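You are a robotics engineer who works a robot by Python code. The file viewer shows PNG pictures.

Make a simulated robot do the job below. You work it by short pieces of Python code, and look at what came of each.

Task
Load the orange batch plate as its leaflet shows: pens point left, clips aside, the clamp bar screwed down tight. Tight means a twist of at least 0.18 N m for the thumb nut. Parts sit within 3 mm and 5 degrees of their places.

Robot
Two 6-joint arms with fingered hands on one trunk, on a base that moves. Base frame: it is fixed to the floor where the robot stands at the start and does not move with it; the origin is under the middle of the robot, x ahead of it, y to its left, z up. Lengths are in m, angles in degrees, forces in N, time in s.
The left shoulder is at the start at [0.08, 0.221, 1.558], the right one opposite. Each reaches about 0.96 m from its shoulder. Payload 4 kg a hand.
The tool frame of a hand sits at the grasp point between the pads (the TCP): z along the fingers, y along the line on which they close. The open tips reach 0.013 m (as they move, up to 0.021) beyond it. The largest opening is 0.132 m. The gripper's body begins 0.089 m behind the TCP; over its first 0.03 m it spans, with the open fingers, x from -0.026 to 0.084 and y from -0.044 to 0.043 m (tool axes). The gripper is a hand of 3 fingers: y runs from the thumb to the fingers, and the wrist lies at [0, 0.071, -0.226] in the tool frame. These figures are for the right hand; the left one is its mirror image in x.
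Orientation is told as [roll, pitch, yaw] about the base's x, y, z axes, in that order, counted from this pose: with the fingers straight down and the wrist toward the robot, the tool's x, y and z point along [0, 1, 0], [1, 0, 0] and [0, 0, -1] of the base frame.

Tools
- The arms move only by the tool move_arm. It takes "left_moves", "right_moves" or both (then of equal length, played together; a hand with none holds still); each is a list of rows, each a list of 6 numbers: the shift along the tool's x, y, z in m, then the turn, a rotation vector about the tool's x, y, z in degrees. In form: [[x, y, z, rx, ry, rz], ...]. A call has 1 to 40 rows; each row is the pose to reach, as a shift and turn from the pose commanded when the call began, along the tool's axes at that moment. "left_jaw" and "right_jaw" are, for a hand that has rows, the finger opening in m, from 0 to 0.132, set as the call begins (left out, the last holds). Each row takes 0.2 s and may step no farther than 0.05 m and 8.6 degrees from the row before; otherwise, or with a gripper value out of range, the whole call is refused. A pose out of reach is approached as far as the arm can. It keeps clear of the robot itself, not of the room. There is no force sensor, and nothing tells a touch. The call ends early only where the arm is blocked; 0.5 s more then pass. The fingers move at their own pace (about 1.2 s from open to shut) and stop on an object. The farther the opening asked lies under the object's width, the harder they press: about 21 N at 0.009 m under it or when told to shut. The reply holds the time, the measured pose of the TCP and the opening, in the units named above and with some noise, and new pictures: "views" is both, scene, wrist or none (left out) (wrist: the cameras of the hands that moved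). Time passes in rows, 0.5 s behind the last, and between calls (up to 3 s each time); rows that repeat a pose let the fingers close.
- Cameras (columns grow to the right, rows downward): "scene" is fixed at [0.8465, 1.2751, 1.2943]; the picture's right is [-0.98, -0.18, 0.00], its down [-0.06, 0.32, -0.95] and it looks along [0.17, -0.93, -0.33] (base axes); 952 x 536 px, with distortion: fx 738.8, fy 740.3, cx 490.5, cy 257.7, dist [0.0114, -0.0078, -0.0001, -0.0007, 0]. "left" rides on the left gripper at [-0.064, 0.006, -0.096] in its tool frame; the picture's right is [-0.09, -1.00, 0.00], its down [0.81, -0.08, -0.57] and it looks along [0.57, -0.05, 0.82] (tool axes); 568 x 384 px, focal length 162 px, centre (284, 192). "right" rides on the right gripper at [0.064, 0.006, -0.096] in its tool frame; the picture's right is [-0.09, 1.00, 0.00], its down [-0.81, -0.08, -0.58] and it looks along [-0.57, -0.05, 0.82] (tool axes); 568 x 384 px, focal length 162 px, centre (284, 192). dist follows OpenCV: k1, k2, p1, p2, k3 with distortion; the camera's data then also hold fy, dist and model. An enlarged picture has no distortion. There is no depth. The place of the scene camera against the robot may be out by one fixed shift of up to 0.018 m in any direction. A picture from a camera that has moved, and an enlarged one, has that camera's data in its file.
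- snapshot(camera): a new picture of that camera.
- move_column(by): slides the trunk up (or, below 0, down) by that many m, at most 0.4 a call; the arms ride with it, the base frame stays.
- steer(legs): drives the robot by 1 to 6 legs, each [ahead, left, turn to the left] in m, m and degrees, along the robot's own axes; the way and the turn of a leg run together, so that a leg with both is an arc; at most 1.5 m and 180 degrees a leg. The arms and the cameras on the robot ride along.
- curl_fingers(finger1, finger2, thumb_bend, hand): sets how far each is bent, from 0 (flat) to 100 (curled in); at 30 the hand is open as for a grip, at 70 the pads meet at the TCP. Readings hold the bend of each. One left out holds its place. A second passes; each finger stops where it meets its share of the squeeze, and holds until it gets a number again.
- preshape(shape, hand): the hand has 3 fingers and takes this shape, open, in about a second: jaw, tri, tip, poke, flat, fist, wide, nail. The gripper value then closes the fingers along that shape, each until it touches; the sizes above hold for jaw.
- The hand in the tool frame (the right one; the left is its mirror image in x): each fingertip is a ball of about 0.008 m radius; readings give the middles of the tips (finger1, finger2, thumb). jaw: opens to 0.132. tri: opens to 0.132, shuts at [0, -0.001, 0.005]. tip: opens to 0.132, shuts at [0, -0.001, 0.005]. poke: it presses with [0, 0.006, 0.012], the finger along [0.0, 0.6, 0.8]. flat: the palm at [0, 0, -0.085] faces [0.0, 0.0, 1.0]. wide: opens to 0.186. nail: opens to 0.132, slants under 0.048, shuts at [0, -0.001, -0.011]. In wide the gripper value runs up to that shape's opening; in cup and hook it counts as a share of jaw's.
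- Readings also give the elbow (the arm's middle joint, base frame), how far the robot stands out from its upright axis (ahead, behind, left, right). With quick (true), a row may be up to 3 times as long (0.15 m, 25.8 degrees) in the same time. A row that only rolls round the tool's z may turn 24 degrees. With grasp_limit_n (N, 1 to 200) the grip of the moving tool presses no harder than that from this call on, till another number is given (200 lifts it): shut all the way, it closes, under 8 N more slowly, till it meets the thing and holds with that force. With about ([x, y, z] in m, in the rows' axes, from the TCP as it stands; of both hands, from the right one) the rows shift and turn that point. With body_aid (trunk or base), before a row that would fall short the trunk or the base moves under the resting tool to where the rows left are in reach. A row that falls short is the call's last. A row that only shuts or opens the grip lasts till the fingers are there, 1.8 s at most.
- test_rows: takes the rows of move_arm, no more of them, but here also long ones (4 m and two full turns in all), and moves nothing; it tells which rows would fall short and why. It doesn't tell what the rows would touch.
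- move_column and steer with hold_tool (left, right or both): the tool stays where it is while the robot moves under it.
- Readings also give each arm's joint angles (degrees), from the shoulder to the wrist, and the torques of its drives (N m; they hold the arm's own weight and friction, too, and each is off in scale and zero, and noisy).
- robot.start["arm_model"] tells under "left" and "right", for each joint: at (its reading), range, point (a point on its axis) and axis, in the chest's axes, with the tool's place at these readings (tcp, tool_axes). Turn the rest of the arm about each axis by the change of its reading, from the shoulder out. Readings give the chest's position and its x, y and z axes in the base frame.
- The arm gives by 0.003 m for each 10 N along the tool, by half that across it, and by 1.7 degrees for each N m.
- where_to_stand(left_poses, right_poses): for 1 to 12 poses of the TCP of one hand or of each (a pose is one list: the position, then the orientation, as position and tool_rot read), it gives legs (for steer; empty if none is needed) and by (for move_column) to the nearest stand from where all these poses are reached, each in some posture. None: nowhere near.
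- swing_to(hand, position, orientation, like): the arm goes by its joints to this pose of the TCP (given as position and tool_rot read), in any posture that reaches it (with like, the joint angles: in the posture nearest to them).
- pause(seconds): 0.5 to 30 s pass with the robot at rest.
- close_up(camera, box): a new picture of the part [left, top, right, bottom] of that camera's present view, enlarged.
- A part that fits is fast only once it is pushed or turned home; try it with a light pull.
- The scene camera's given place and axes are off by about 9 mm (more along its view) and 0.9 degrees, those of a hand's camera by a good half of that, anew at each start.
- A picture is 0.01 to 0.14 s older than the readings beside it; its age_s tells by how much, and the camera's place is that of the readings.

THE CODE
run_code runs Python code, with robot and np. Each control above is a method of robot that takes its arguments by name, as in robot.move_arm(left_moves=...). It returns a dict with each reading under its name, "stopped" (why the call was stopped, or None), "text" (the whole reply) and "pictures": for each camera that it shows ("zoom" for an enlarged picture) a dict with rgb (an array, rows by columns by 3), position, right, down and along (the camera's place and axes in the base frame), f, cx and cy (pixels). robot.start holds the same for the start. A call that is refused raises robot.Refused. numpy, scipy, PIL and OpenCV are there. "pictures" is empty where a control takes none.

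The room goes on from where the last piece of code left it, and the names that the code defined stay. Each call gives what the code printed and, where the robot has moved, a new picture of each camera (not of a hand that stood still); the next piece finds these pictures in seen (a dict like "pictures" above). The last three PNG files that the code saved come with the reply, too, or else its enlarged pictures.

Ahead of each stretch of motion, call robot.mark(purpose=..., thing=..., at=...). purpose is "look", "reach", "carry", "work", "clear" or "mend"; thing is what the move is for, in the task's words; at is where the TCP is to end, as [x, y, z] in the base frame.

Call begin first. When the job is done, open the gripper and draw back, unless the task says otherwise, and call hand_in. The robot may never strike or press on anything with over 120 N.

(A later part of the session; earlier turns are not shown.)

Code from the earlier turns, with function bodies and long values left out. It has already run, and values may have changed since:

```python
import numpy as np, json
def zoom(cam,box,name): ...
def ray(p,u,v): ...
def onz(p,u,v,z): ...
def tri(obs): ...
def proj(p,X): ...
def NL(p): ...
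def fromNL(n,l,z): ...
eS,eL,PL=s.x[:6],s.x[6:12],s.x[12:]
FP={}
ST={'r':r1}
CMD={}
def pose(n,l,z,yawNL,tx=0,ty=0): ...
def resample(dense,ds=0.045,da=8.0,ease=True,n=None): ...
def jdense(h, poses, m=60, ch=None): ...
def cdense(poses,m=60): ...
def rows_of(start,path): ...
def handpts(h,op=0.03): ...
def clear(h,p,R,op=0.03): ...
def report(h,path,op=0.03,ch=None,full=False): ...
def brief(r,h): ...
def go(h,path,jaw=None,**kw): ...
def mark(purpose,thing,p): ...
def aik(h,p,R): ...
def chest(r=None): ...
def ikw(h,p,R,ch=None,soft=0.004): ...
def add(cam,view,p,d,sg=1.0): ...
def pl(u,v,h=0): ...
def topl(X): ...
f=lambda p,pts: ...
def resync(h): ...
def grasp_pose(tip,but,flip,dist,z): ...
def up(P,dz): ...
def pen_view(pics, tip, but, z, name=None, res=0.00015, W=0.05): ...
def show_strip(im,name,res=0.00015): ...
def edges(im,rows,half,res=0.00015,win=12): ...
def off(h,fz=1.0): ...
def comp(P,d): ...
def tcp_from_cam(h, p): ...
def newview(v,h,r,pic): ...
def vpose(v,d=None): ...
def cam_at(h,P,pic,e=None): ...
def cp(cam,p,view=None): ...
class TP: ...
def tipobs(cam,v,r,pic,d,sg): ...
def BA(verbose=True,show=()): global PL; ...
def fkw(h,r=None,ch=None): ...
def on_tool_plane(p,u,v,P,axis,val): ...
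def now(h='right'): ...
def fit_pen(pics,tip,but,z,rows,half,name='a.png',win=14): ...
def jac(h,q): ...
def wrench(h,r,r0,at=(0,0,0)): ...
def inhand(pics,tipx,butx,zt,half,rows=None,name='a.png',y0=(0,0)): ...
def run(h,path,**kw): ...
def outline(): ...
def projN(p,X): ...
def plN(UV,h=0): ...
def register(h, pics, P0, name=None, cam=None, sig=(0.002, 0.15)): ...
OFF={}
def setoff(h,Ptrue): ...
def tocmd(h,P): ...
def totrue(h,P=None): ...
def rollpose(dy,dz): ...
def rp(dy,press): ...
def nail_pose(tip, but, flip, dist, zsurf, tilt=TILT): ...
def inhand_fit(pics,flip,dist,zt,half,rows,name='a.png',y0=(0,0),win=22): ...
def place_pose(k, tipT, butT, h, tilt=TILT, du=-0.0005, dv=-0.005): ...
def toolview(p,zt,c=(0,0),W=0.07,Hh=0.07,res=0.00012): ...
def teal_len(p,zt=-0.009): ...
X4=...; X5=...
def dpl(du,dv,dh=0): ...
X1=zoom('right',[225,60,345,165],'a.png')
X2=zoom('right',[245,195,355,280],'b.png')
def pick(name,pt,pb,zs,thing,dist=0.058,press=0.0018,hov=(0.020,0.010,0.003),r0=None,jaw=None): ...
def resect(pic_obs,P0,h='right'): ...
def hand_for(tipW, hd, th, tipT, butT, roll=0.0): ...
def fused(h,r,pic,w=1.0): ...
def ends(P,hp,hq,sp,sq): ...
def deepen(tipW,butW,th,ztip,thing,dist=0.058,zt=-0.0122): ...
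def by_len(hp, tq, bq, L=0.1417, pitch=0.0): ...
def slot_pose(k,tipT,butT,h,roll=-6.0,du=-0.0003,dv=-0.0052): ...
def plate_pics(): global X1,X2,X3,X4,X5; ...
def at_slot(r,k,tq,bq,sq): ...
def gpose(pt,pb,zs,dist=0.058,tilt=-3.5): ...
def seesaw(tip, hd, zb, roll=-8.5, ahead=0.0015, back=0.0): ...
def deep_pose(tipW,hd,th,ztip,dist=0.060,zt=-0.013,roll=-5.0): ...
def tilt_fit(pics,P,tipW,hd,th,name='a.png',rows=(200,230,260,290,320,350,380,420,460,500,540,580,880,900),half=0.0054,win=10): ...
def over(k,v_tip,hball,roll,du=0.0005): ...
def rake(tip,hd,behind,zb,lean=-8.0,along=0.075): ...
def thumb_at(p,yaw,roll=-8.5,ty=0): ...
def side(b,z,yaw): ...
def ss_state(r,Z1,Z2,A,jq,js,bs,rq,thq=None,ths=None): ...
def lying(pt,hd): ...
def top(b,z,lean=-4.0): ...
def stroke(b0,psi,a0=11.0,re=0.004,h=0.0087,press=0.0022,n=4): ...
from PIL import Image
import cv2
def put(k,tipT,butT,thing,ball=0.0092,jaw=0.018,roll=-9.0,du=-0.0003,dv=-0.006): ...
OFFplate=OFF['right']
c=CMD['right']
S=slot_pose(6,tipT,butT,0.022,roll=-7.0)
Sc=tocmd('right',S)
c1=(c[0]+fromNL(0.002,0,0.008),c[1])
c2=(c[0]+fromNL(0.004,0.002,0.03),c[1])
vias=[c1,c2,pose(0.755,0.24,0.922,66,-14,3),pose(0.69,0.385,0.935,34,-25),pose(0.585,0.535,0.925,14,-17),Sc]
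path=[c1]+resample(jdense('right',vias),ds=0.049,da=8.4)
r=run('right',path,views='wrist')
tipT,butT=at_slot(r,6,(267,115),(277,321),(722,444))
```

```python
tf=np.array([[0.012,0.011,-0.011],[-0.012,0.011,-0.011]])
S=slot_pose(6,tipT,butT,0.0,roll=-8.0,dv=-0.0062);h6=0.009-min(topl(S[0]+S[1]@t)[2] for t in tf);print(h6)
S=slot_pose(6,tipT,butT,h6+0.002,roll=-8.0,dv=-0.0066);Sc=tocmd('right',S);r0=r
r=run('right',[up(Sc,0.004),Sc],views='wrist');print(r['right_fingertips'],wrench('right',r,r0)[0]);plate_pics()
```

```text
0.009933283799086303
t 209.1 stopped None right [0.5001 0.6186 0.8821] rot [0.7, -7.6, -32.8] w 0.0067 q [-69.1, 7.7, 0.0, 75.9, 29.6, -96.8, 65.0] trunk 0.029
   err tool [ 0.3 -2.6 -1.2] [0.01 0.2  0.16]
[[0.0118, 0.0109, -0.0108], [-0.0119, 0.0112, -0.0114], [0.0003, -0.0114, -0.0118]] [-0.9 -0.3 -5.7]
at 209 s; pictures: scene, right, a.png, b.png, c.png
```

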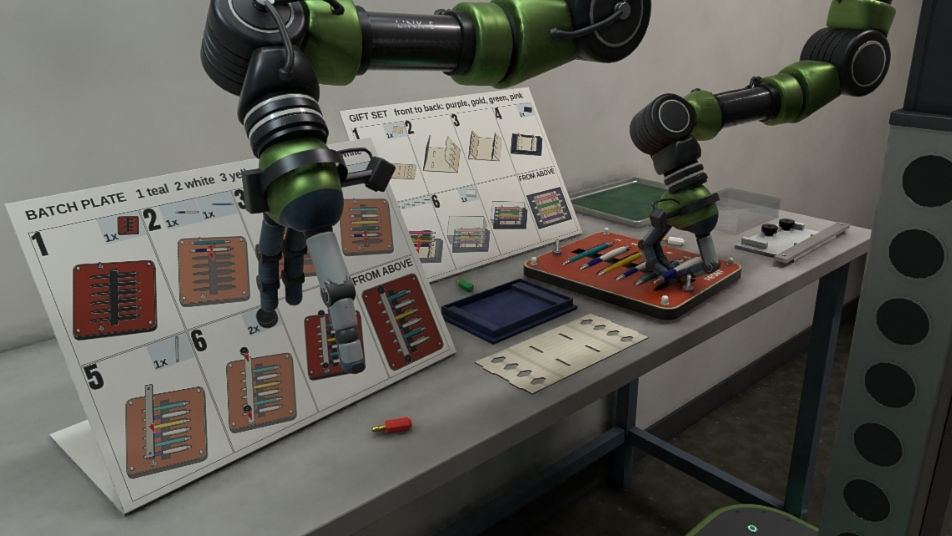

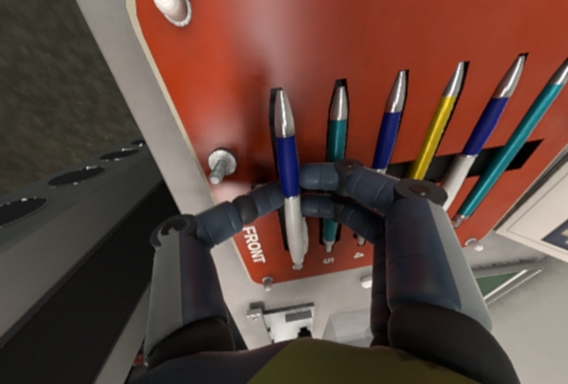

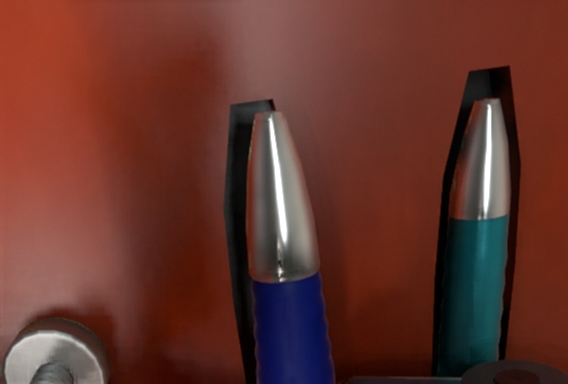

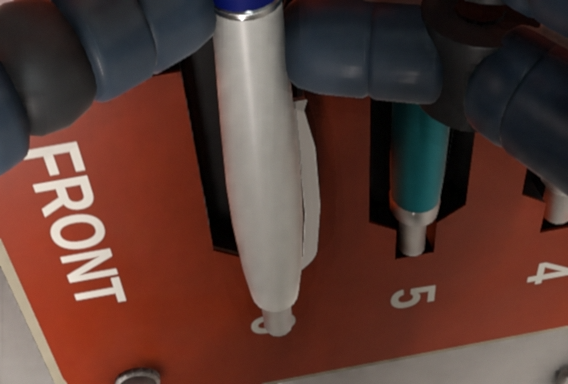

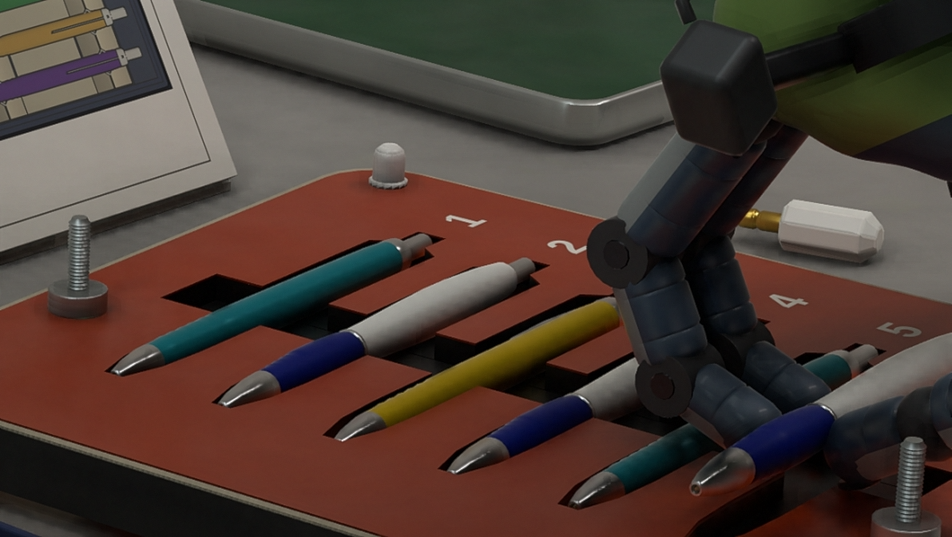

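```python
tipT,butT=at_slot(r,6,(268,114),(279,322),(696,489))
```

```text
register: n 151 inl 138 med 0.091 d mm [ 0.97  0.58 -0.04] deg [-0.06 -0.03 -0.3 ]
off [-0.0029  0.0004  0.0004]
tip tool [ 57.6  -1.7 -14.4] miss 0.5
but tool [-84.4   0.5 -13.9]
tip [ 0.6 67.3 13.4] but [  0.3 -74.7  12. ] balls [np.float64(11.2), np.float64(11.6), np.float64(9.1)]
at 209 s; pictures: none, as the robot has not moved
```

```python
S=slot_pose(6,tipT,butT,0.0103,roll=-8.0,du=-0.0002,dv=-0.0068);Sc=tocmd('right',S);print(NL(Sc[0]-CMD['right'][0])*1e3);r0=r
r=run('right',[Sc],views='wrist');print(wrench('right',r,r0)[0]);plate_pics()
```

```text
[-0.3586 -3.2989 -2.528 ]
t 209.7 stopped None right [0.4987 0.6177 0.8818] rot [0.4, -7.9, -32.5] w 0.0071 q [-69.3, 7.6, 0.0, 75.9, 29.2, -96.8, 64.9] trunk 0.029
   err tool [ 2.8 -3.2 -3.6] [-0.07  0.46  0.06]
[ 4.8 -0.6 -2.4]
at 210 s; pictures: scene, a.png, b.png, c.png
```

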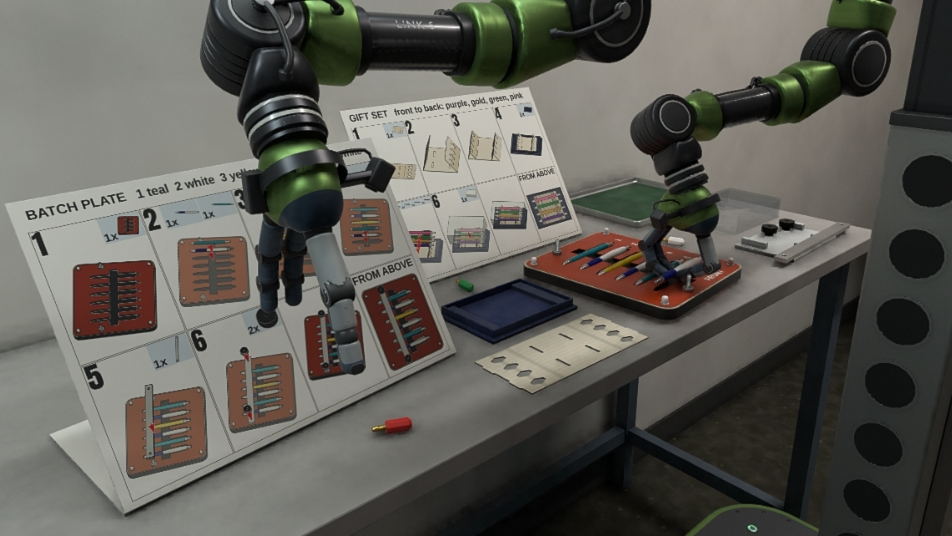

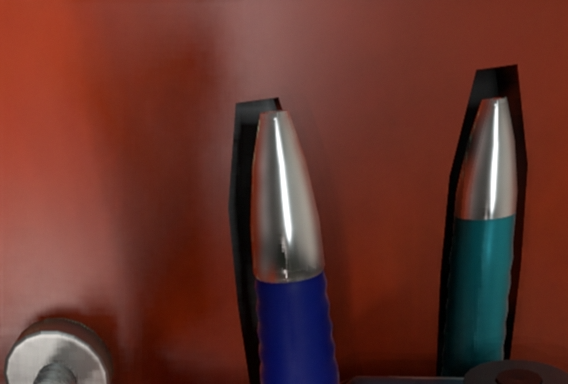

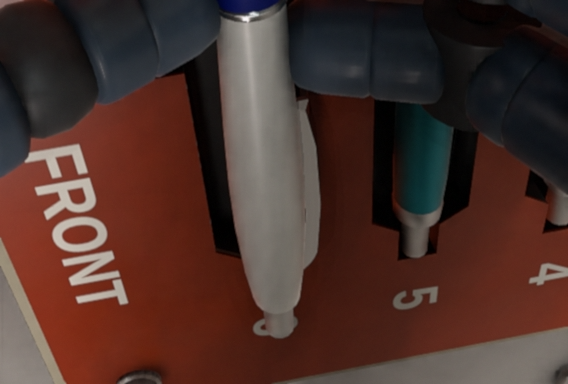

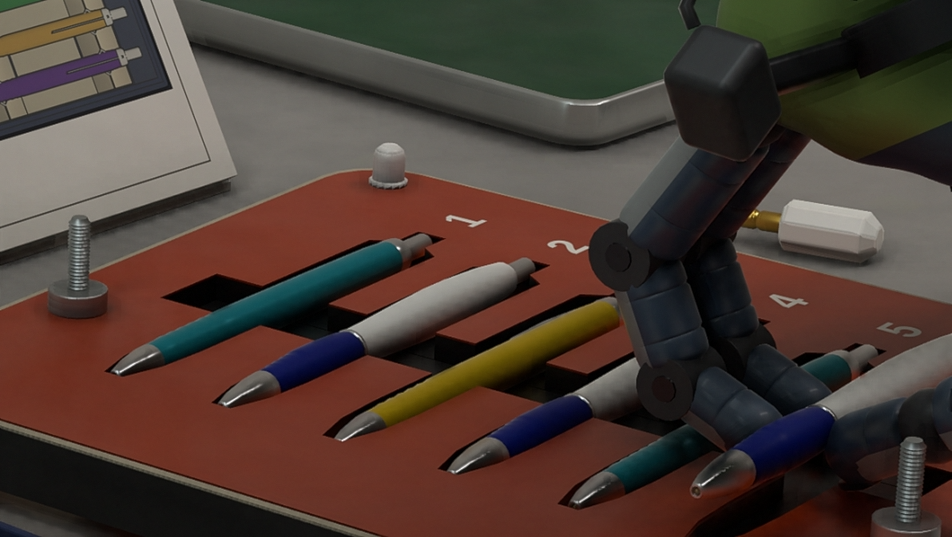

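```python
plate_pics();X6=zoom('scene',[645,245,725,290],'c.png');X7=zoom('right',[215,165,335,245],'b.png')
P=register('right',[X4,X1,X2],fused('right',r,X4));print(NL(P[0]),NL(CMD['right'][0]),NL(P[0]-CMD['right'][0])*1e3)
print('tip',((topl(P[0]+P[1]@tipT)-[-0.085,0,0])*1e3).round(1),'but',((topl(P[0]+P[1]@butT)-[-0.085,0,0])*1e3).round(1))
print([((topl(P[0]+P[1]@np.array(t))-[-0.085,0,0])*1e3).round(1) for t in r['right_fingertips']])
```

```text
register: n 158 inl 143 med 0.102 d mm [1.18 0.86 0.48] deg [-0.07 -0.03 -0.4 ]
[0.4994 0.6188 0.8809] [0.5025 0.6152 0.8787] [-3.106   3.559   2.1625]
tip [-0.1 67.3 12.3] but [ -0.2 -74.7  11.5]
[array([12.2, 21.3, 10.3]), array([12. , -2.4, 10.9]), array([-10.6,  10.3,   9.7])]
at 210 s; pictures: a.png, c.png, b.png
```

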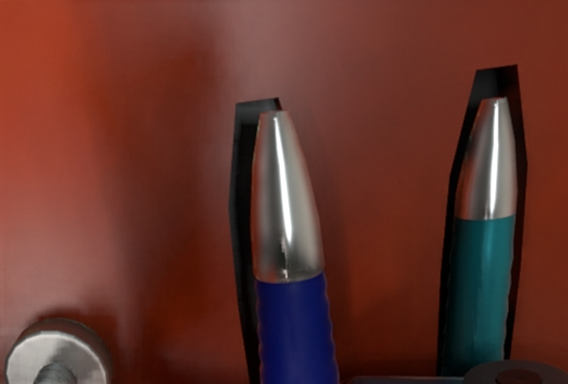

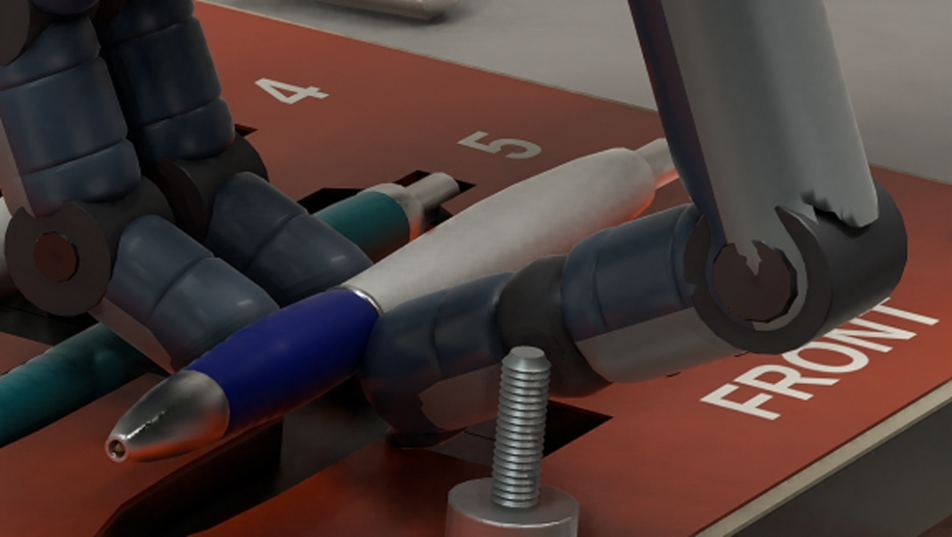

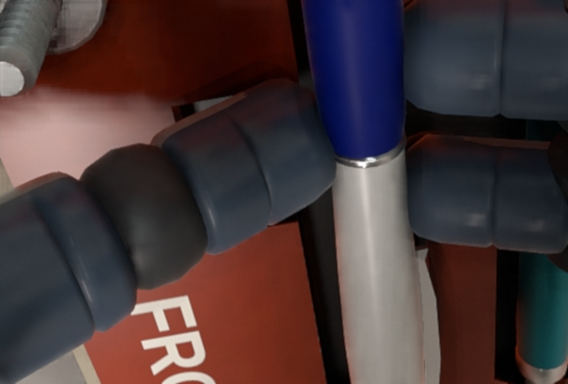

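```python
OFF['right']=(fromNL(-0.0029,0.0012,-0.0003),P[1]@CMD['right'][1].T)
S=slot_pose(6,tipT,butT,0.0125,roll=-4.0,du=-0.0002,dv=-0.0066);Sc=tocmd('right',S);print(NL(Sc[0]-CMD['right'][0])*1e3);r0=r
r=run('right',[up(Sc,0.002),Sc],views='wrist');print(wrench('right',r,r0)[0]);plate_pics()
P=register('right',[X4,X1,X2],fused('right',r,X4));print(NL(P[0]),NL(CMD['right'][0]),NL(P[0]-CMD['right'][0])*1e3)
print('tip',((topl(P[0]+P[1]@tipT)-[-0.085,0,0])*1e3).round(1),'but',((topl(P[0]+P[1]@butT)-[-0.085,0,0])*1e3).round(1))
print([((topl(P[0]+P[1]@np.array(t))-[-0.085,0,0])*1e3).round(1) for t in r['right_fingertips']])
```

```text
[-0.9804 -0.6818  2.7858]
t 210.7 stopped None right [0.5007 0.6145 0.8806] rot [-0.3, -4.0, -32.4] w 0.0067 q [-67.5, 9.1, 0.0, 73.3, 32.0, -99.1, 63.6] trunk 0.029
   err tool [ 0.  -0.9  0.8] [-0.15  0.15  0.05]
[-3.7  1.   7.3]
register: n 156 inl 135 med 0.103 d mm [ 0.5   0.93 -0.39] deg [-0.18  0.08 -0.01]
[0.4994 0.6161 0.8802] [0.5016 0.6145 0.8815] [-2.1826  1.5415 -1.3142]
tip [ 0.2 64.7 11.2] but [  1.1 -77.2  11.9]
[array([12.6, 18.8,  8.8]), array([12.7, -4.9,  9.6]), array([-10.5,   6.7,   9. ])]
at 211 s; pictures: scene, right, a.png, b.png, c.png
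```

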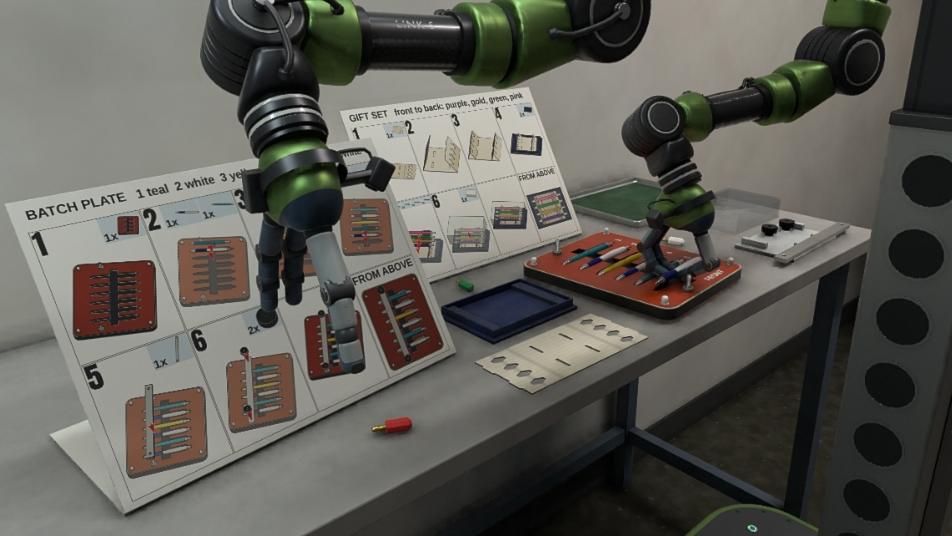

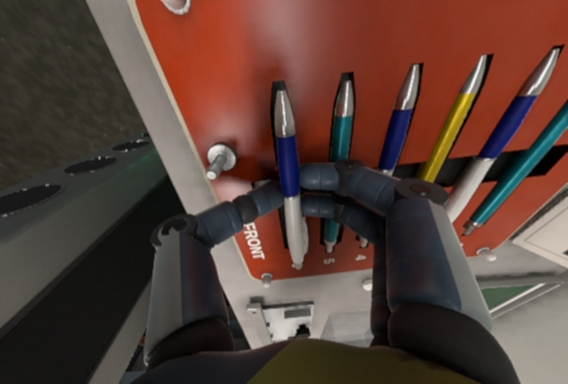

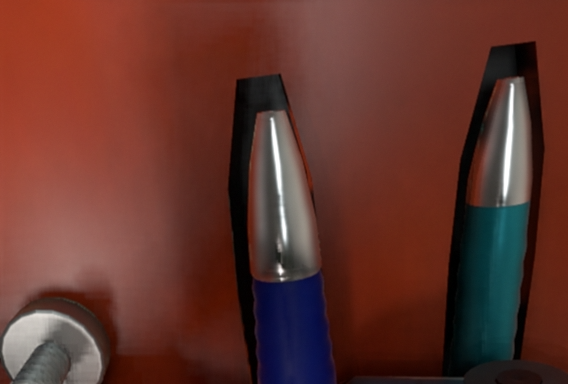

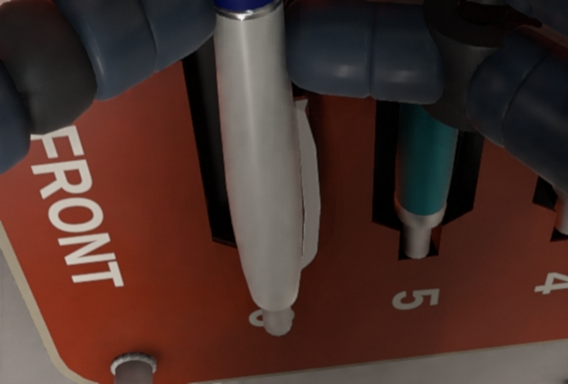

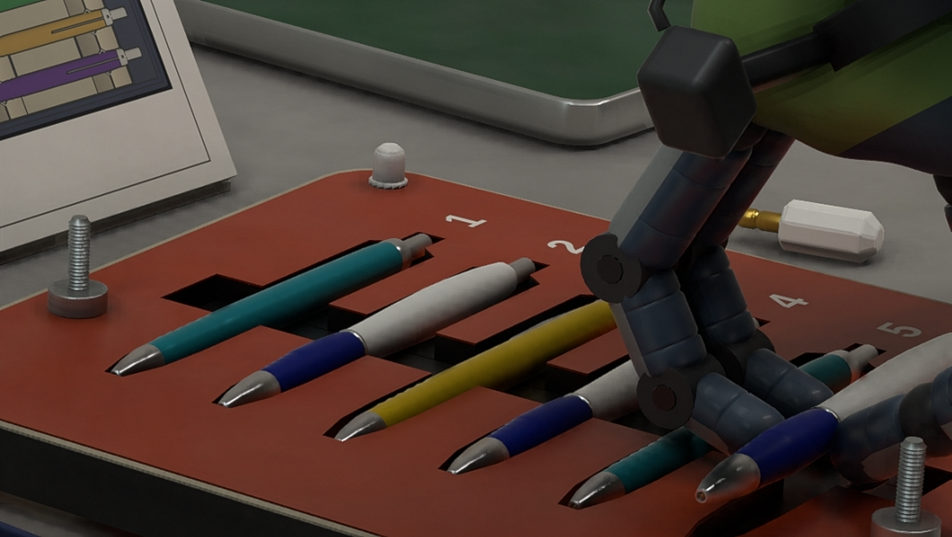

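```python
c=CMD['right'];mark('clear','white pen',P[0]+[0,0,0.02])
r=go('right',[(c[0]+(pl(-0.0007,0,0)-pl(0,0,0)),c[1])],jaw=0.0185,views='wrist');plate_pics()
```

```text
t 211.7 stopped None right [0.5005 0.6142 0.8809] rot [-0.3, -4.0, -32.3] w 0.0177 q [-67.5, 9.0, 0.0, 73.5, 32.0, -99.2, 63.6] trunk 0.029
   err tool [-0.2 -0.4  0.6] [-0.16  0.15 -0.05]
at 212 s; pictures: scene, right, a.png, b.png, c.png
```

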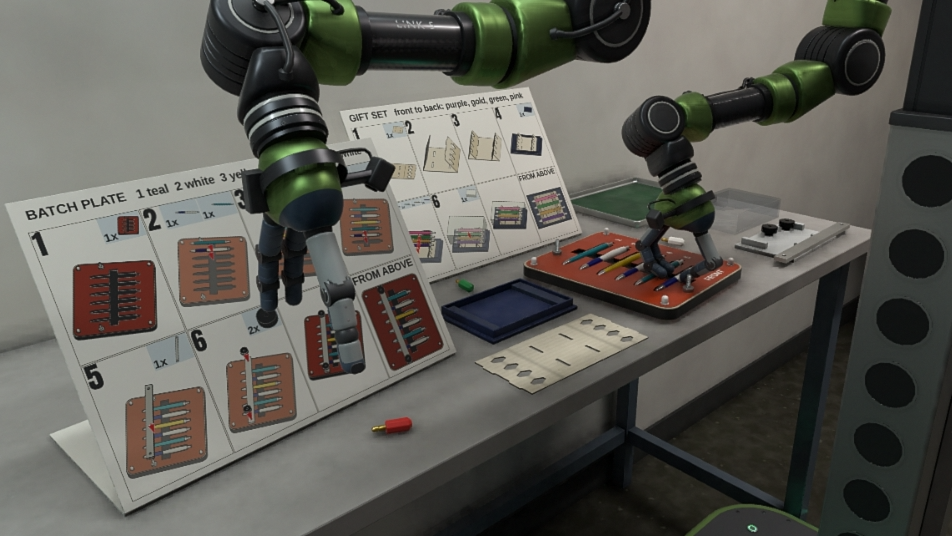

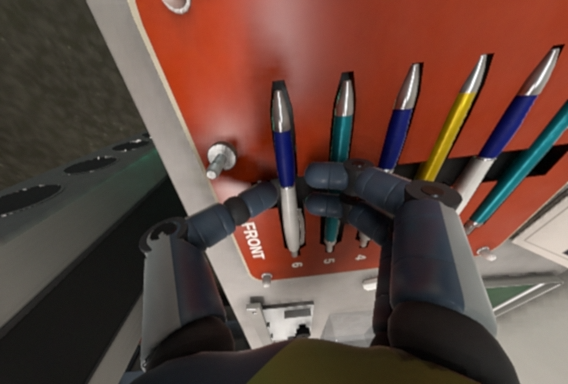

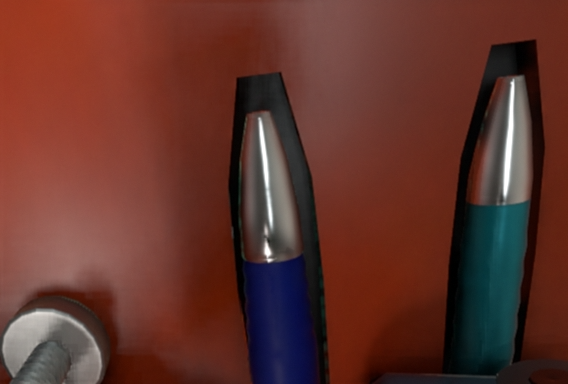

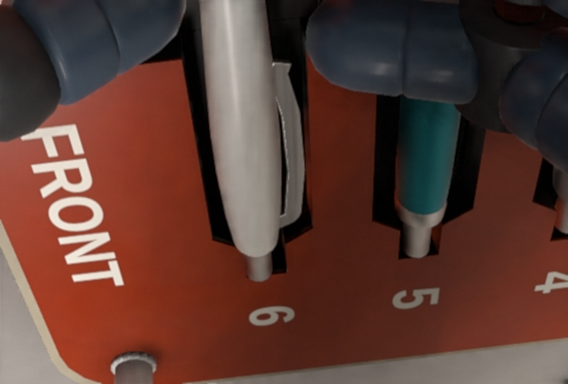

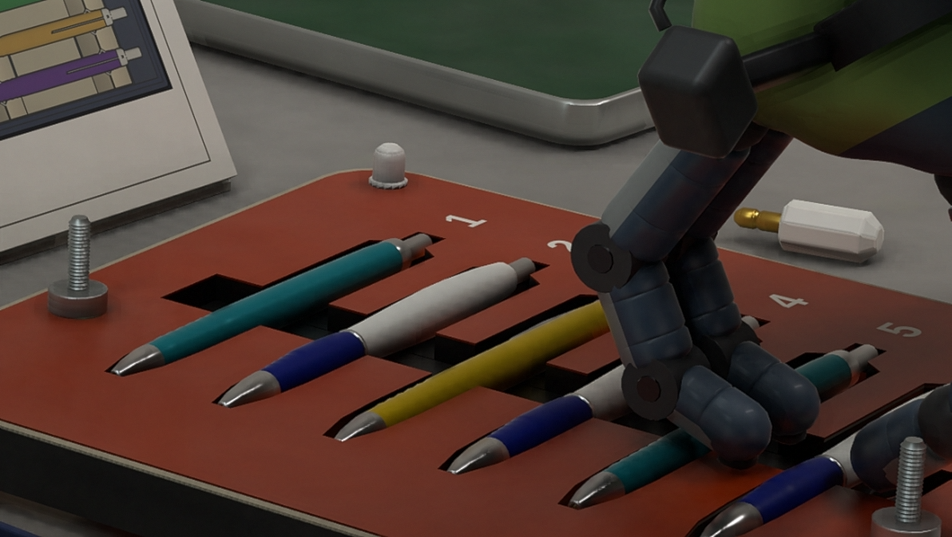

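```python
X6=zoom('scene',[645,245,725,295],'c.png');X7=zoom('right',[275,215,320,268],'b.png')
im=X7['rgb'].astype(float);im=255*(im/255)**0.6;Image.fromarray(cv2.resize(im.astype(np.uint8),None,fx=2,fy=2,interpolation=cv2.INTER_CUBIC)).save('b.png')
P=register('right',[X4,X1,X2],fused('right',r,X4));setoff('right',P);P6=P
```

```text
register: n 200 inl 177 med 0.121 d mm [ 0.78  0.74 -0.4 ] deg [-0.01  0.26 -0.01]
at 212 s; pictures: c.png, b.png
```

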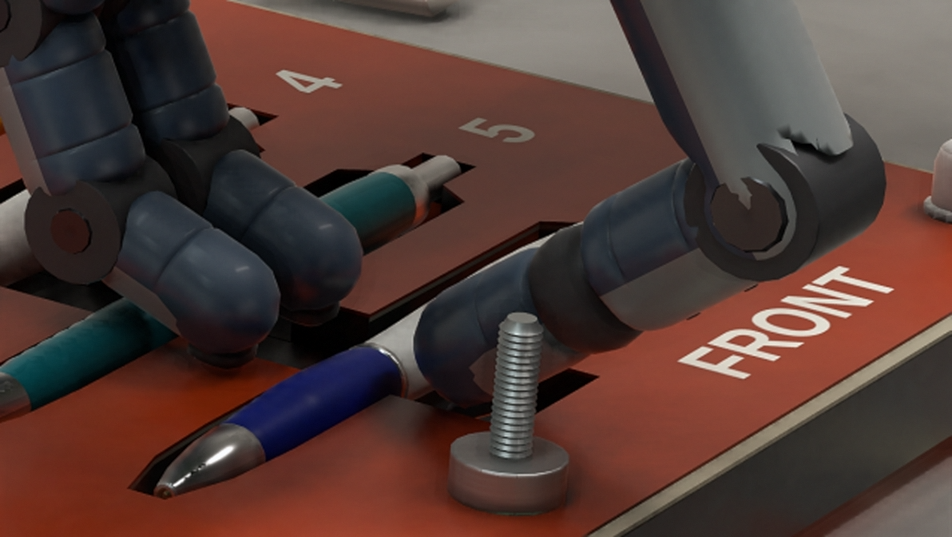

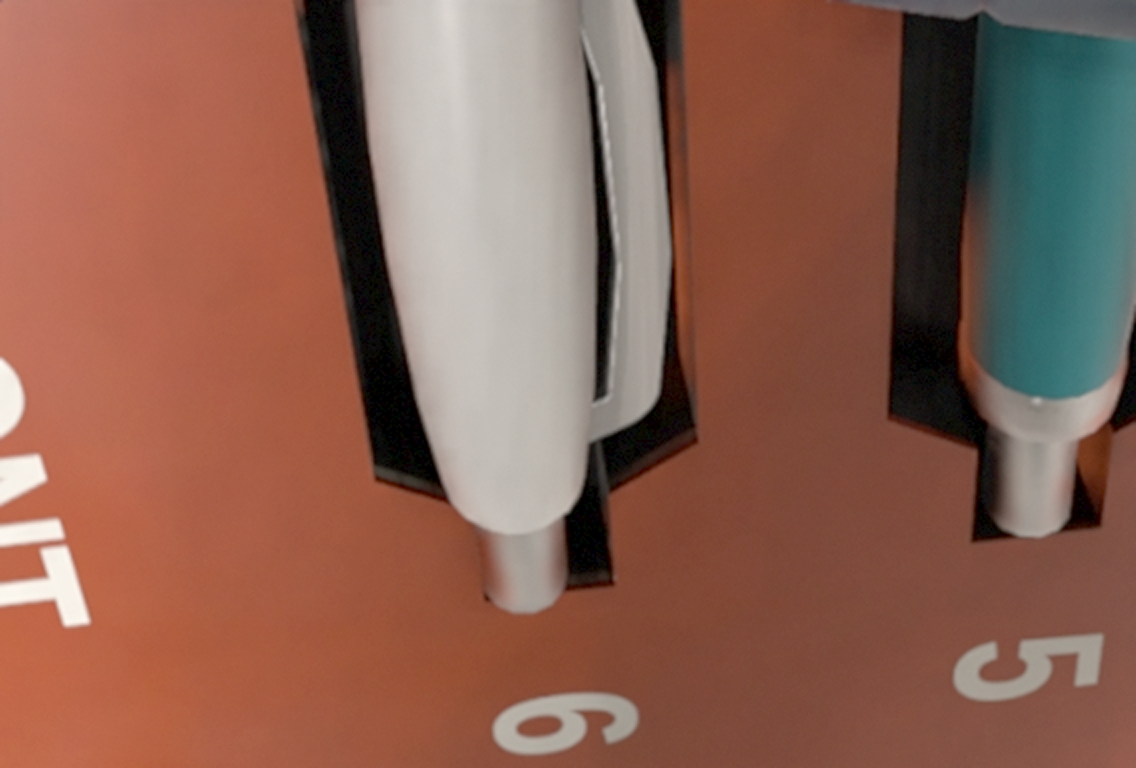

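```python
u0=np.array([-2.5*PL[4],0,0]);x1=cam_at('right',P,X1);x2=cam_at('right',P,X2);x5=cam_at('right',P,X5);x6=cp('scene',X6);x7=cam_at('right',P,X7)
Xt,e=tri([(x1,258,113),(x6,163,492)]);print('tip',((topl(Xt)-u0)*1e3).round(1),e)
for hh in (-0.0007,0.001,0.003):
    print(hh,'button face centre',((topl(onz(x7,526/2,582/2,PL[2]+hh))-u0)*1e3).round(1),'top edge',((topl(onz(x7,526/2,613/2,PL[2]+hh+0.003))-u0)*1e3).round(1))
print('slot end',[((topl(onz(x7,a/2,b/2,PL[2]))-u0)*1e3).round(1) for a,b in [(484,601),(614,584),(376,479),(696,440),(610,490)]])
t,b,bk=fit_pen([x1,x2,x5],pl(u0[0],0.064,-0.0007),pl(u0[0]-0.001,-0.078,-0.0007),PL[2]-0.0007,[230,260,290,320,350,780,820,860],0.0058,'a.png',win=9);print((topl(t)-u0)*1e3,(topl(b)-u0)*1e3)
im=X6['rgb'].copy()
for s,rad in [(0.0195,0.0047),(0.057,0.0053),(0.100,0.0064),(0.115,0.006)]:
    c0=t+(b-t)*s/0.142
    for a in np.linspace(0,2*np.pi,24):
        q=proj(x6,c0+rad*(np.cos(a)*(pl(1,0,0)-pl(0,0,0))+np.sin(a)*np.array([0,0,1.])));cv2.circle(im,(int(q[0]),int(q[1])),1,(0,255,0),-1)
Image.fromarray(im).save('b.png')
```

```text
tip [-0.6 64.1 -0.7] [0.00014015993269551698, 0.00014015993269563044]
-0.0007 button face centre [ -1.5 -78.4  -0.7] top edge [ -1.8 -77.4   2.3]
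0.001 button face centre [ -1.6 -75.8   1. ] top edge [ -1.8 -74.7   4. ]
0.003 button face centre [ -1.6 -72.7   3. ] top edge [ -1.9 -71.6   6. ]
slot end [array([ -4.6, -79. ,   0. ]), array([  4.5, -78.8,   0. ]), array([-10.7, -63.8,   0. ]), array([ 10.7, -63.6,   0. ]), array([  4.8, -68. ,   0. ])]
[[230.0, -0.1, 13.7], [260.0, 0.0, 13.7], [290.0, 0.1, 13.5], [320.0, 0.1, 13.6], [350.0, 0.1, 13.5], [780.0, -0.1, 13.7], [820.0, -0.0, 13.6], [860.0, -0.0, 12.8]]
[ 0.4778 63.9435 -0.7   ] [ -1.4037 -77.9441  -0.7   ]
at 212 s; pictures: a.png, b.png
```

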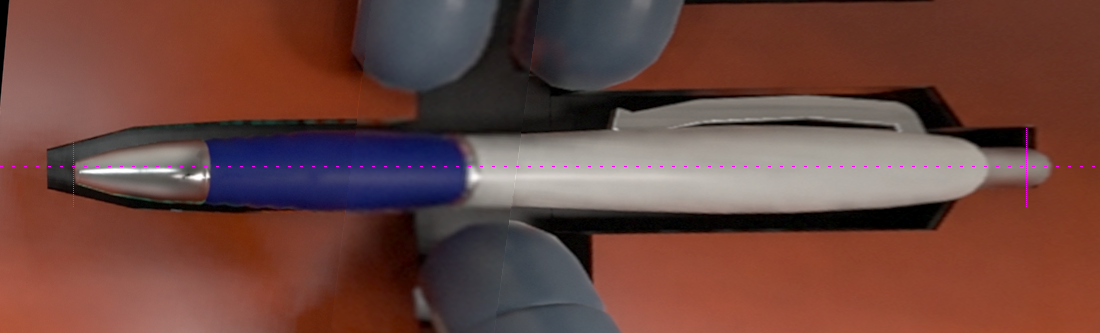

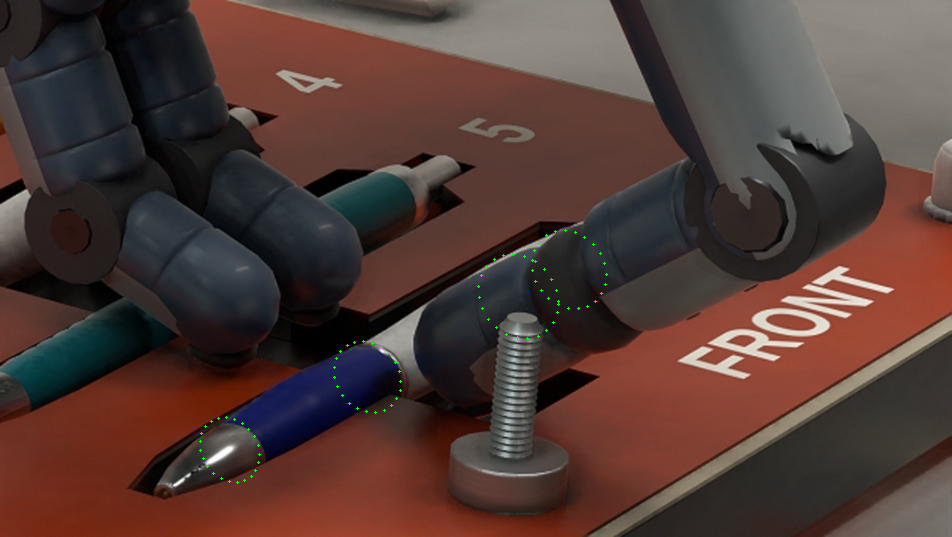

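```python
for j in robot.start['arm_model']['right']['joints'] if 'joints' in robot.start['arm_model']['right'] else [robot.start['arm_model']['right']]: print(j)
print({k:v for k,v in r.items() if k not in ('text','pictures')})
B1=zoom('scene',[715,195,875,285],'a.png');B2=zoom('scene',[745,205,810,250],'b.png')
```

```text
{'at': [45.73, 40.93, 0.0, 33.04, -28.04, -102.6, -44.83], 'range': [[-107.0, 107.0], [-66.0, 124.0], [0.0, 0.0], [2.0, 147.0], [-164.0, 164.0], [-115.0, 115.0], [-172.0, 172.0]], 'point': [[0.0745, -0.2189, 0.1043], [0.0748, -0.219, 0.0007], [0.1266, -0.2719, -0.0841], [0.2672, -0.4157, -0.2569], [0.3335, -0.4836, -0.3233], [0.4898, -0.6437, -0.3869], [0.4451, -0.6438, -0.4408]], 'axis': [[0.0033, -0.0012, -1.0], [-0.716, -0.6981, -0.0015], [0.0, 0.0, 0.0], [-0.716, -0.6981, -0.0015], [0.6718, -0.6885, -0.2732], [-0.5428, -0.7086, 0.4508], [-0.6384, -0.0007, -0.7697]], 'slides': [False, False, False, False, False, False, False], 'tcp': [0.4203, -0.6439, -0.6129], 'tool_axes': [[0.0002, 1.0, -0.0011], [1.0, -0.0002, 0.0057], [0.0057, -0.0011, -1.0]]}
{'stopped': None, 'time_s': 211.7, 'left_position': [1.101, 0.7622, 1.0446], 'left_tool_rot': [-0.2, 0.2, -44.2], 'left_grip_width': 0.1321, 'left_shape': 'jaw', 'left_bend': [30.0, 30.0, 30.0], 'left_fingertips': [[-0.0119, 0.0736, 0.0058], [0.0131, 0.0741, 0.0052], [-0.0001, -0.075, 0.0038]], 'left_joint angles': [79.6, 38.0, 0.0, 56.1, -40.2, -94.9, -90.4], 'left_joint torques': [-0.48, 19.37, -0.41, 10.39, -0.44, 0.1, -0.22], 'left_elbow': [0.8957, 0.4768, 1.2867], 'right_position': [0.7677, 0.196, 0.8809], 'right_tool_rot': [-0.3, -4.0, -32.3], 'right_grip_width': 0.0177, 'right_shape': 'nail', 'right_bend': [70.0, 70.0, 49.0], 'right_fingertips': [[0.0119, 0.0173, -0.0114], [-0.0113, 0.0173, -0.0115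], [-0.0006, -0.018, -0.0119]], 'right_joint angles': [-67.5, 9.0, 0.0, 73.5, 32.0, -99.2, 63.6], 'right_joint torques': [0.31, 12.29, -0.37, 6.96, 0.43, -0.15, -0.14], 'right_elbow': [0.5252, -0.004, 1.1937], "right joints allow a turn about the tool's z of": [100.0, -40.0], 'trunk travel left (down, up)': [-0.811, 0.029], 'robot x, y, heading': [0.5127, 0.1674, -36.5], 'stands out': [0.309, 0.29, 0.868, 0.31], 'chest position': [0.5139, 0.1729, 1.5587], 'chest axes': [[0.8023, -0.5969, -0.001], [0.5969, 0.8023, -0.0025], [0.0023, 0.0014, 1.0]]}
at 212 s; pictures: a.png, b.png
```

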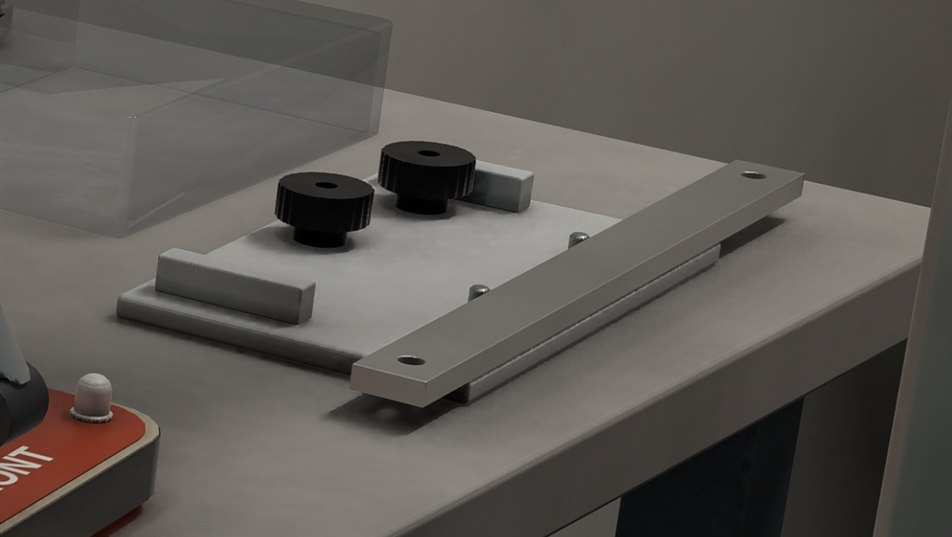

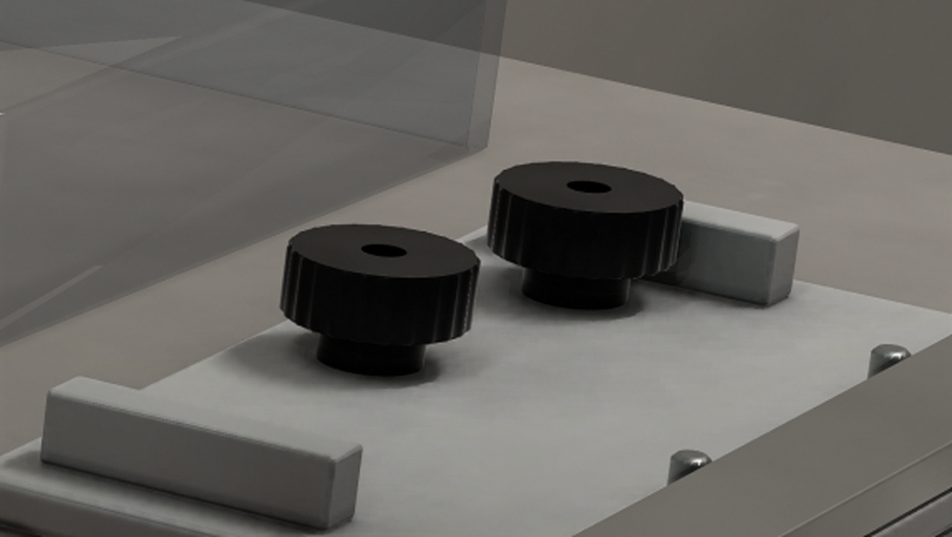

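```python
b1=cp('scene',B1);b2=cp('scene',B2)
for nm,q,z in [('hole1',(411,360),0.876),('hole2',(753,175),0.876),('c1',(351,362),0.876),('c2',(425,381),0.876),('c3',(733,160),0.876),('c4',(804,174),0.876),('pin1',(479,289),0.876),('pin2',(579,236),0.876),('hold FL',(467,403),0.86),('hold FR',(718,262),0.86),('hold BL top',(119,296),0.868),('hold BL bot',(118,317),0.86),('c2 bot',(425,408),0.868),('c1 bot',(351,390),0.868)]:
    print(nm,NL(onz(b1,*q,z)))
for nm,qt,qb in [('nut1',(383,250),(371,359)),('nut2',(589,186),(576,294))]:
    B_=onz(b2,*qb,0.868);o,dd=ray(b2,*qt);s=(B_[:2]-o[:2])@dd[:2]/(dd[:2]@dd[:2]);T_=o+s*dd;print(nm,'base',NL(B_),'top',NL(T_))
print({k:NL(FP[k]) for k in FP if k[:3] in ('hol','pin','bar','nut')})
c=CMD['right']
for nm,p_ in [('pick0',pose(0.444,0.254,0.88,0,-11)),('pick180',pose(0.444,0.254,0.88,180,8)),('place94',pose(0.582,0.649,0.92,94.5,0)),('place-85',pose(0.582,0.649,0.92,-85.5,0))]:
    print(nm,ikw('right',*p_));print(robot.test_rows(right_moves=rows_of(c,[up(c,0.06),p_]))['text'][:600])
```

```text
hole1 [0.4415 0.3728 0.876 ]
hole2 [0.4489 0.1271 0.876 ]
c1 [0.4525 0.3866 0.876 ]
c2 [0.4306 0.3865 0.876 ]
c3 [0.4603 0.1155 0.876 ]
c4 [0.438  0.1143 0.876 ]
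pin1 [0.4572 0.299  0.876 ]
pin2 [0.4593 0.2284 0.876 ]
hold FL [0.4327 0.3523 0.86  ]
hold FR [0.4376 0.1736 0.86  ]
hold BL top [0.5393 0.3603 0.868 ]
hold BL bot [0.5408 0.3567 0.86  ]
c2 bot [0.4297 0.386  0.868 ]
c1 bot [0.4512 0.3872 0.868 ]
nut1 base [0.5241 0.2655 0.868 ] top [0.5244 0.2656 0.8859]
nut2 base [0.5176 0.2109 0.868 ] top [0.5179 0.211  0.8861]
{'barLb': array([0.452 , 0.3873, 0.8761]), 'barLf': array([0.4305, 0.3863, 0.876 ]), 'barRb': array([0.4591, 0.1159, 0.8763]), 'barRf': array([0.4377, 0.1154, 0.8764]), 'hole1': array([0.4414, 0.3732, 0.8762]), 'hole2': array([0.448 , 0.1295, 0.8767]), 'pin1': array([0.4579, 0.2972, 0.8757]), 'pin2': array([0.4598, 0.2271, 0.8756])}
pick0 [-20.8304 -42.6828   0.     114.4884  10.2058 -99.1339  19.7948]
every row is in reach
right fingertips at the last pose, as now bent (base frame): [[0.526, -0.058, 0.893], [0.512, -0.077, 0.893], [0.492, -0.047, 0.888]]
pick180 [-145.4946  -45.662     0.      111.1455  -26.1547 -105.982   -32.4472]
right hand would fall short: row 2 (row 2: joint 5 at its end (1 is at the shoulder); short by 0.341 m and 162.0 degrees; no clear posture reaches the last pose from here; it does with the base 0.071 m ahead and 0.071 to the left; it does with the tool turned by [-2.0, 15.0, -1.0] degrees about the base axes; with body_aid the robot looks for a place from which the rows are in reach)
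right fingertips at the last pose, as now bent (base frame): [[0.486, -0.057, 0.888], [0.5, -0.038, 0.888], [0.521, -0.068, 0.894]]
place94 [ -69.2828   26.0544    0.       54.5106  -17.7308 -116.4172  -28.1784]
right hand would fall short: row 2 (row 2: joint 5 at its end (1 is at the shoulder); short by 0.074 m and 74.0 degrees; no clear posture reaches the last pose from here; it does with the base -0.141 m ahead and 0.141 to the left; it does with the tool turned by [15.0, 3.0, 0.0] degrees about the base axes; with body_aid the robot looks for a place from which the rows are in reach)
right fingertips at the last pose, as now bent (base frame): [[0.852, 0.198, 0.931], [0.873, 0.185, 0.931], [0.844, 0.162, 0.932]]
place-85 [-60.7582   4.1388   0.      85.1132  25.5295 -56.9604 138.3083]
every row is in reach
right fingertips at the last pose, as now bent (base frame): [[0.855, 0.156, 0.931], [0.834, 0.169, 0.931], [0.863, 0.192, 0.932]]
at 212 s; pictures: scene
```

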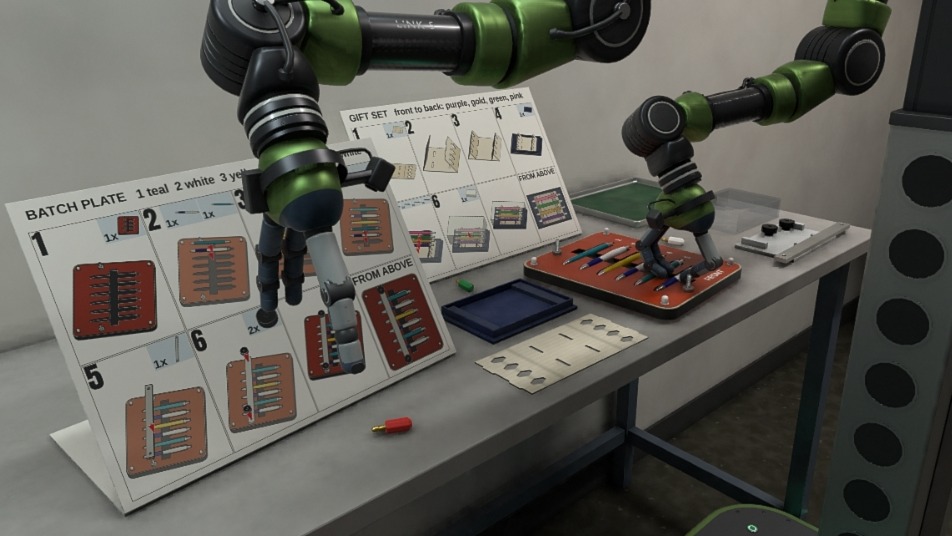

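```python
BARc=(FP['hole1']+FP['hole2'])/2;dd=NL(FP['hole1']-FP['hole2']);yawB=np.degrees(np.arctan2(dd[1],dd[0]))-90;print(NL(BARc),yawB)
n_,l_=NL(BARc)[:2]
c=CMD['right'];H=pose(n_-0.004,l_+0.003,0.925,yawB,-9)
vias=[up(c,0.008),up(c,0.028),pose(0.505,0.52,0.94,3,-8),pose(0.485,0.37,0.94,2,-11),H]
path=[up(c,0.008)]+resample(jdense('right',vias),ds=0.045,da=8.3);report('right',path,full=True)
print(robot.test_rows(right_moves=rows_of(c,path))['text'])
```

```text
[0.4447 0.2513 0.8764] 1.5416706655834815
[0.501 0.614 0.889] [-0. -4.  4.] [ -67.    9.    0.   75.   32. -101.   64.]
[0.501 0.615 0.91 ] [-0. -4.  4.] [ -67.    8.    0.   79.   33. -104.   66.]
[0.504 0.587 0.934] [ 1. -6.  5.] [ -66.    3.    0.   90.   32. -108.   66.]
[0.505 0.547 0.939] [ 0. -7.  4.] [ -64.   -3.    0.   98.   30. -109.   66.]
[0.505 0.506 0.941] [-0. -8.  2.] [ -62.   -9.    0.  104.   29. -110.   65.]
[0.501 0.465 0.943] [  0. -10.   2.] [ -59.  -15.    0.  110.   27. -110.   63.]
[0.496 0.425 0.944] [  1. -11.   2.] [ -56.  -22.    0.  115.   25. -109.   59.]
[0.488 0.385 0.942] [  0. -11.   2.] [ -52.  -27.    0.  118.   23. -109.   54.]
[0.48  0.345 0.937] [ -1. -11.   2.] [ -47.  -32.    0.  120.   21. -109.   48.]
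[0.472 0.306 0.932] [ -1. -11.   2.] [ -38.  -37.    0.  122.   17. -108.   38.]
[0.455 0.269 0.928] [ -0. -10.   2.] [ -27.  -42.    0.  123.   13. -108.   26.]
[0.441 0.254 0.925] [-0. -9.  2.] [ -20.  -44.    0.  123.   10. -108.   19.]
right 12 rows, joint margin 5.3 {'wall': 0.367, 'leaf2': 0.244, 'leaf1': 0.314, 'box': 0.086, 'nuts': 0.021, 'studs': 0.015}
every row is in reach
right fingertips at the last pose, as now bent (base frame): [[0.524, -0.055, 0.938], [0.51, -0.075, 0.938], [0.489, -0.045, 0.933]]
at 212 s; pictures: scene
```

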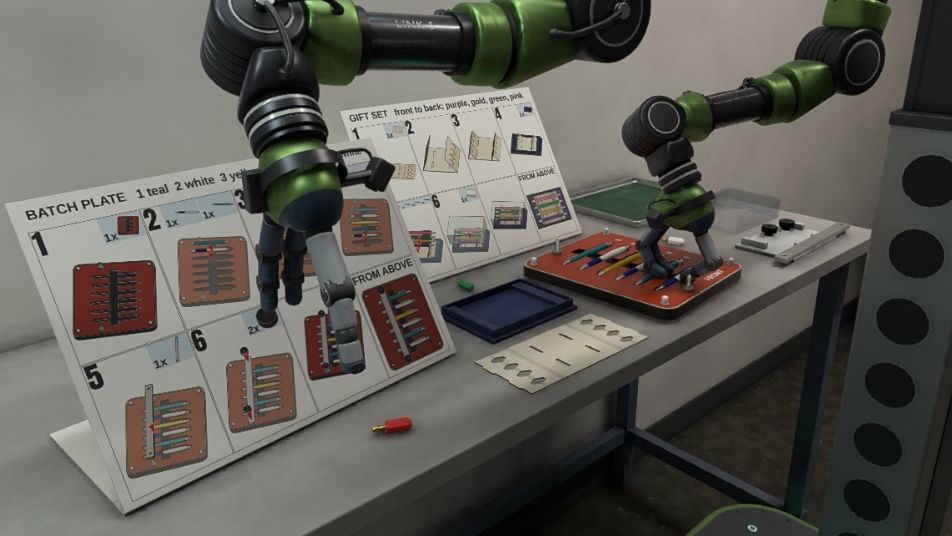

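```python
mark('reach','clamp bar',fromNL(n_,l_+0.003,0.878))
r=run('right',path)
r=robot.preshape(shape='jaw',hand='right');ST['r']=r;brief(r,'right');print(r['right_fingertips'])
Z1=robot.snapshot(camera='right')['pictures']['right'];B1=zoom('scene',[715,195,875,285],'a.png');X3=zoom('scene',[545,215,745,327],'b.png');Z2=zoom('right',[200,0,430,290],'c.png')
```

```text
t 215.0 stopped None right [0.4358 0.2554 0.9235] rot [0.0, -9.2, -35.1] w 0.0182 q [-23.3, -45.0, 0.0, 122.9, 11.4, -106.6, 22.0] trunk 0.029
   err tool [ 1.2 -5.1  0.7] [-0.2  -0.02  0.14]
t 215.9 stopped None right [0.4359 0.2555 0.9239] rot [-0.1, -9.2, -35.1] w 0.1304 q [-23.1, -45.0, 0.0, 123.0, 11.3, -106.6, 21.9] trunk 0.029
   err tool [ 1.3 -4.8  0.3] [-0.2  -0.12  0.14]
[[0.0121, 0.0727, 0.0066], [-0.0122, 0.0716, 0.0059], [0.0001, -0.0711, 0.0052]]
at 216 s; pictures: scene, right, a.png, b.png, c.png
```

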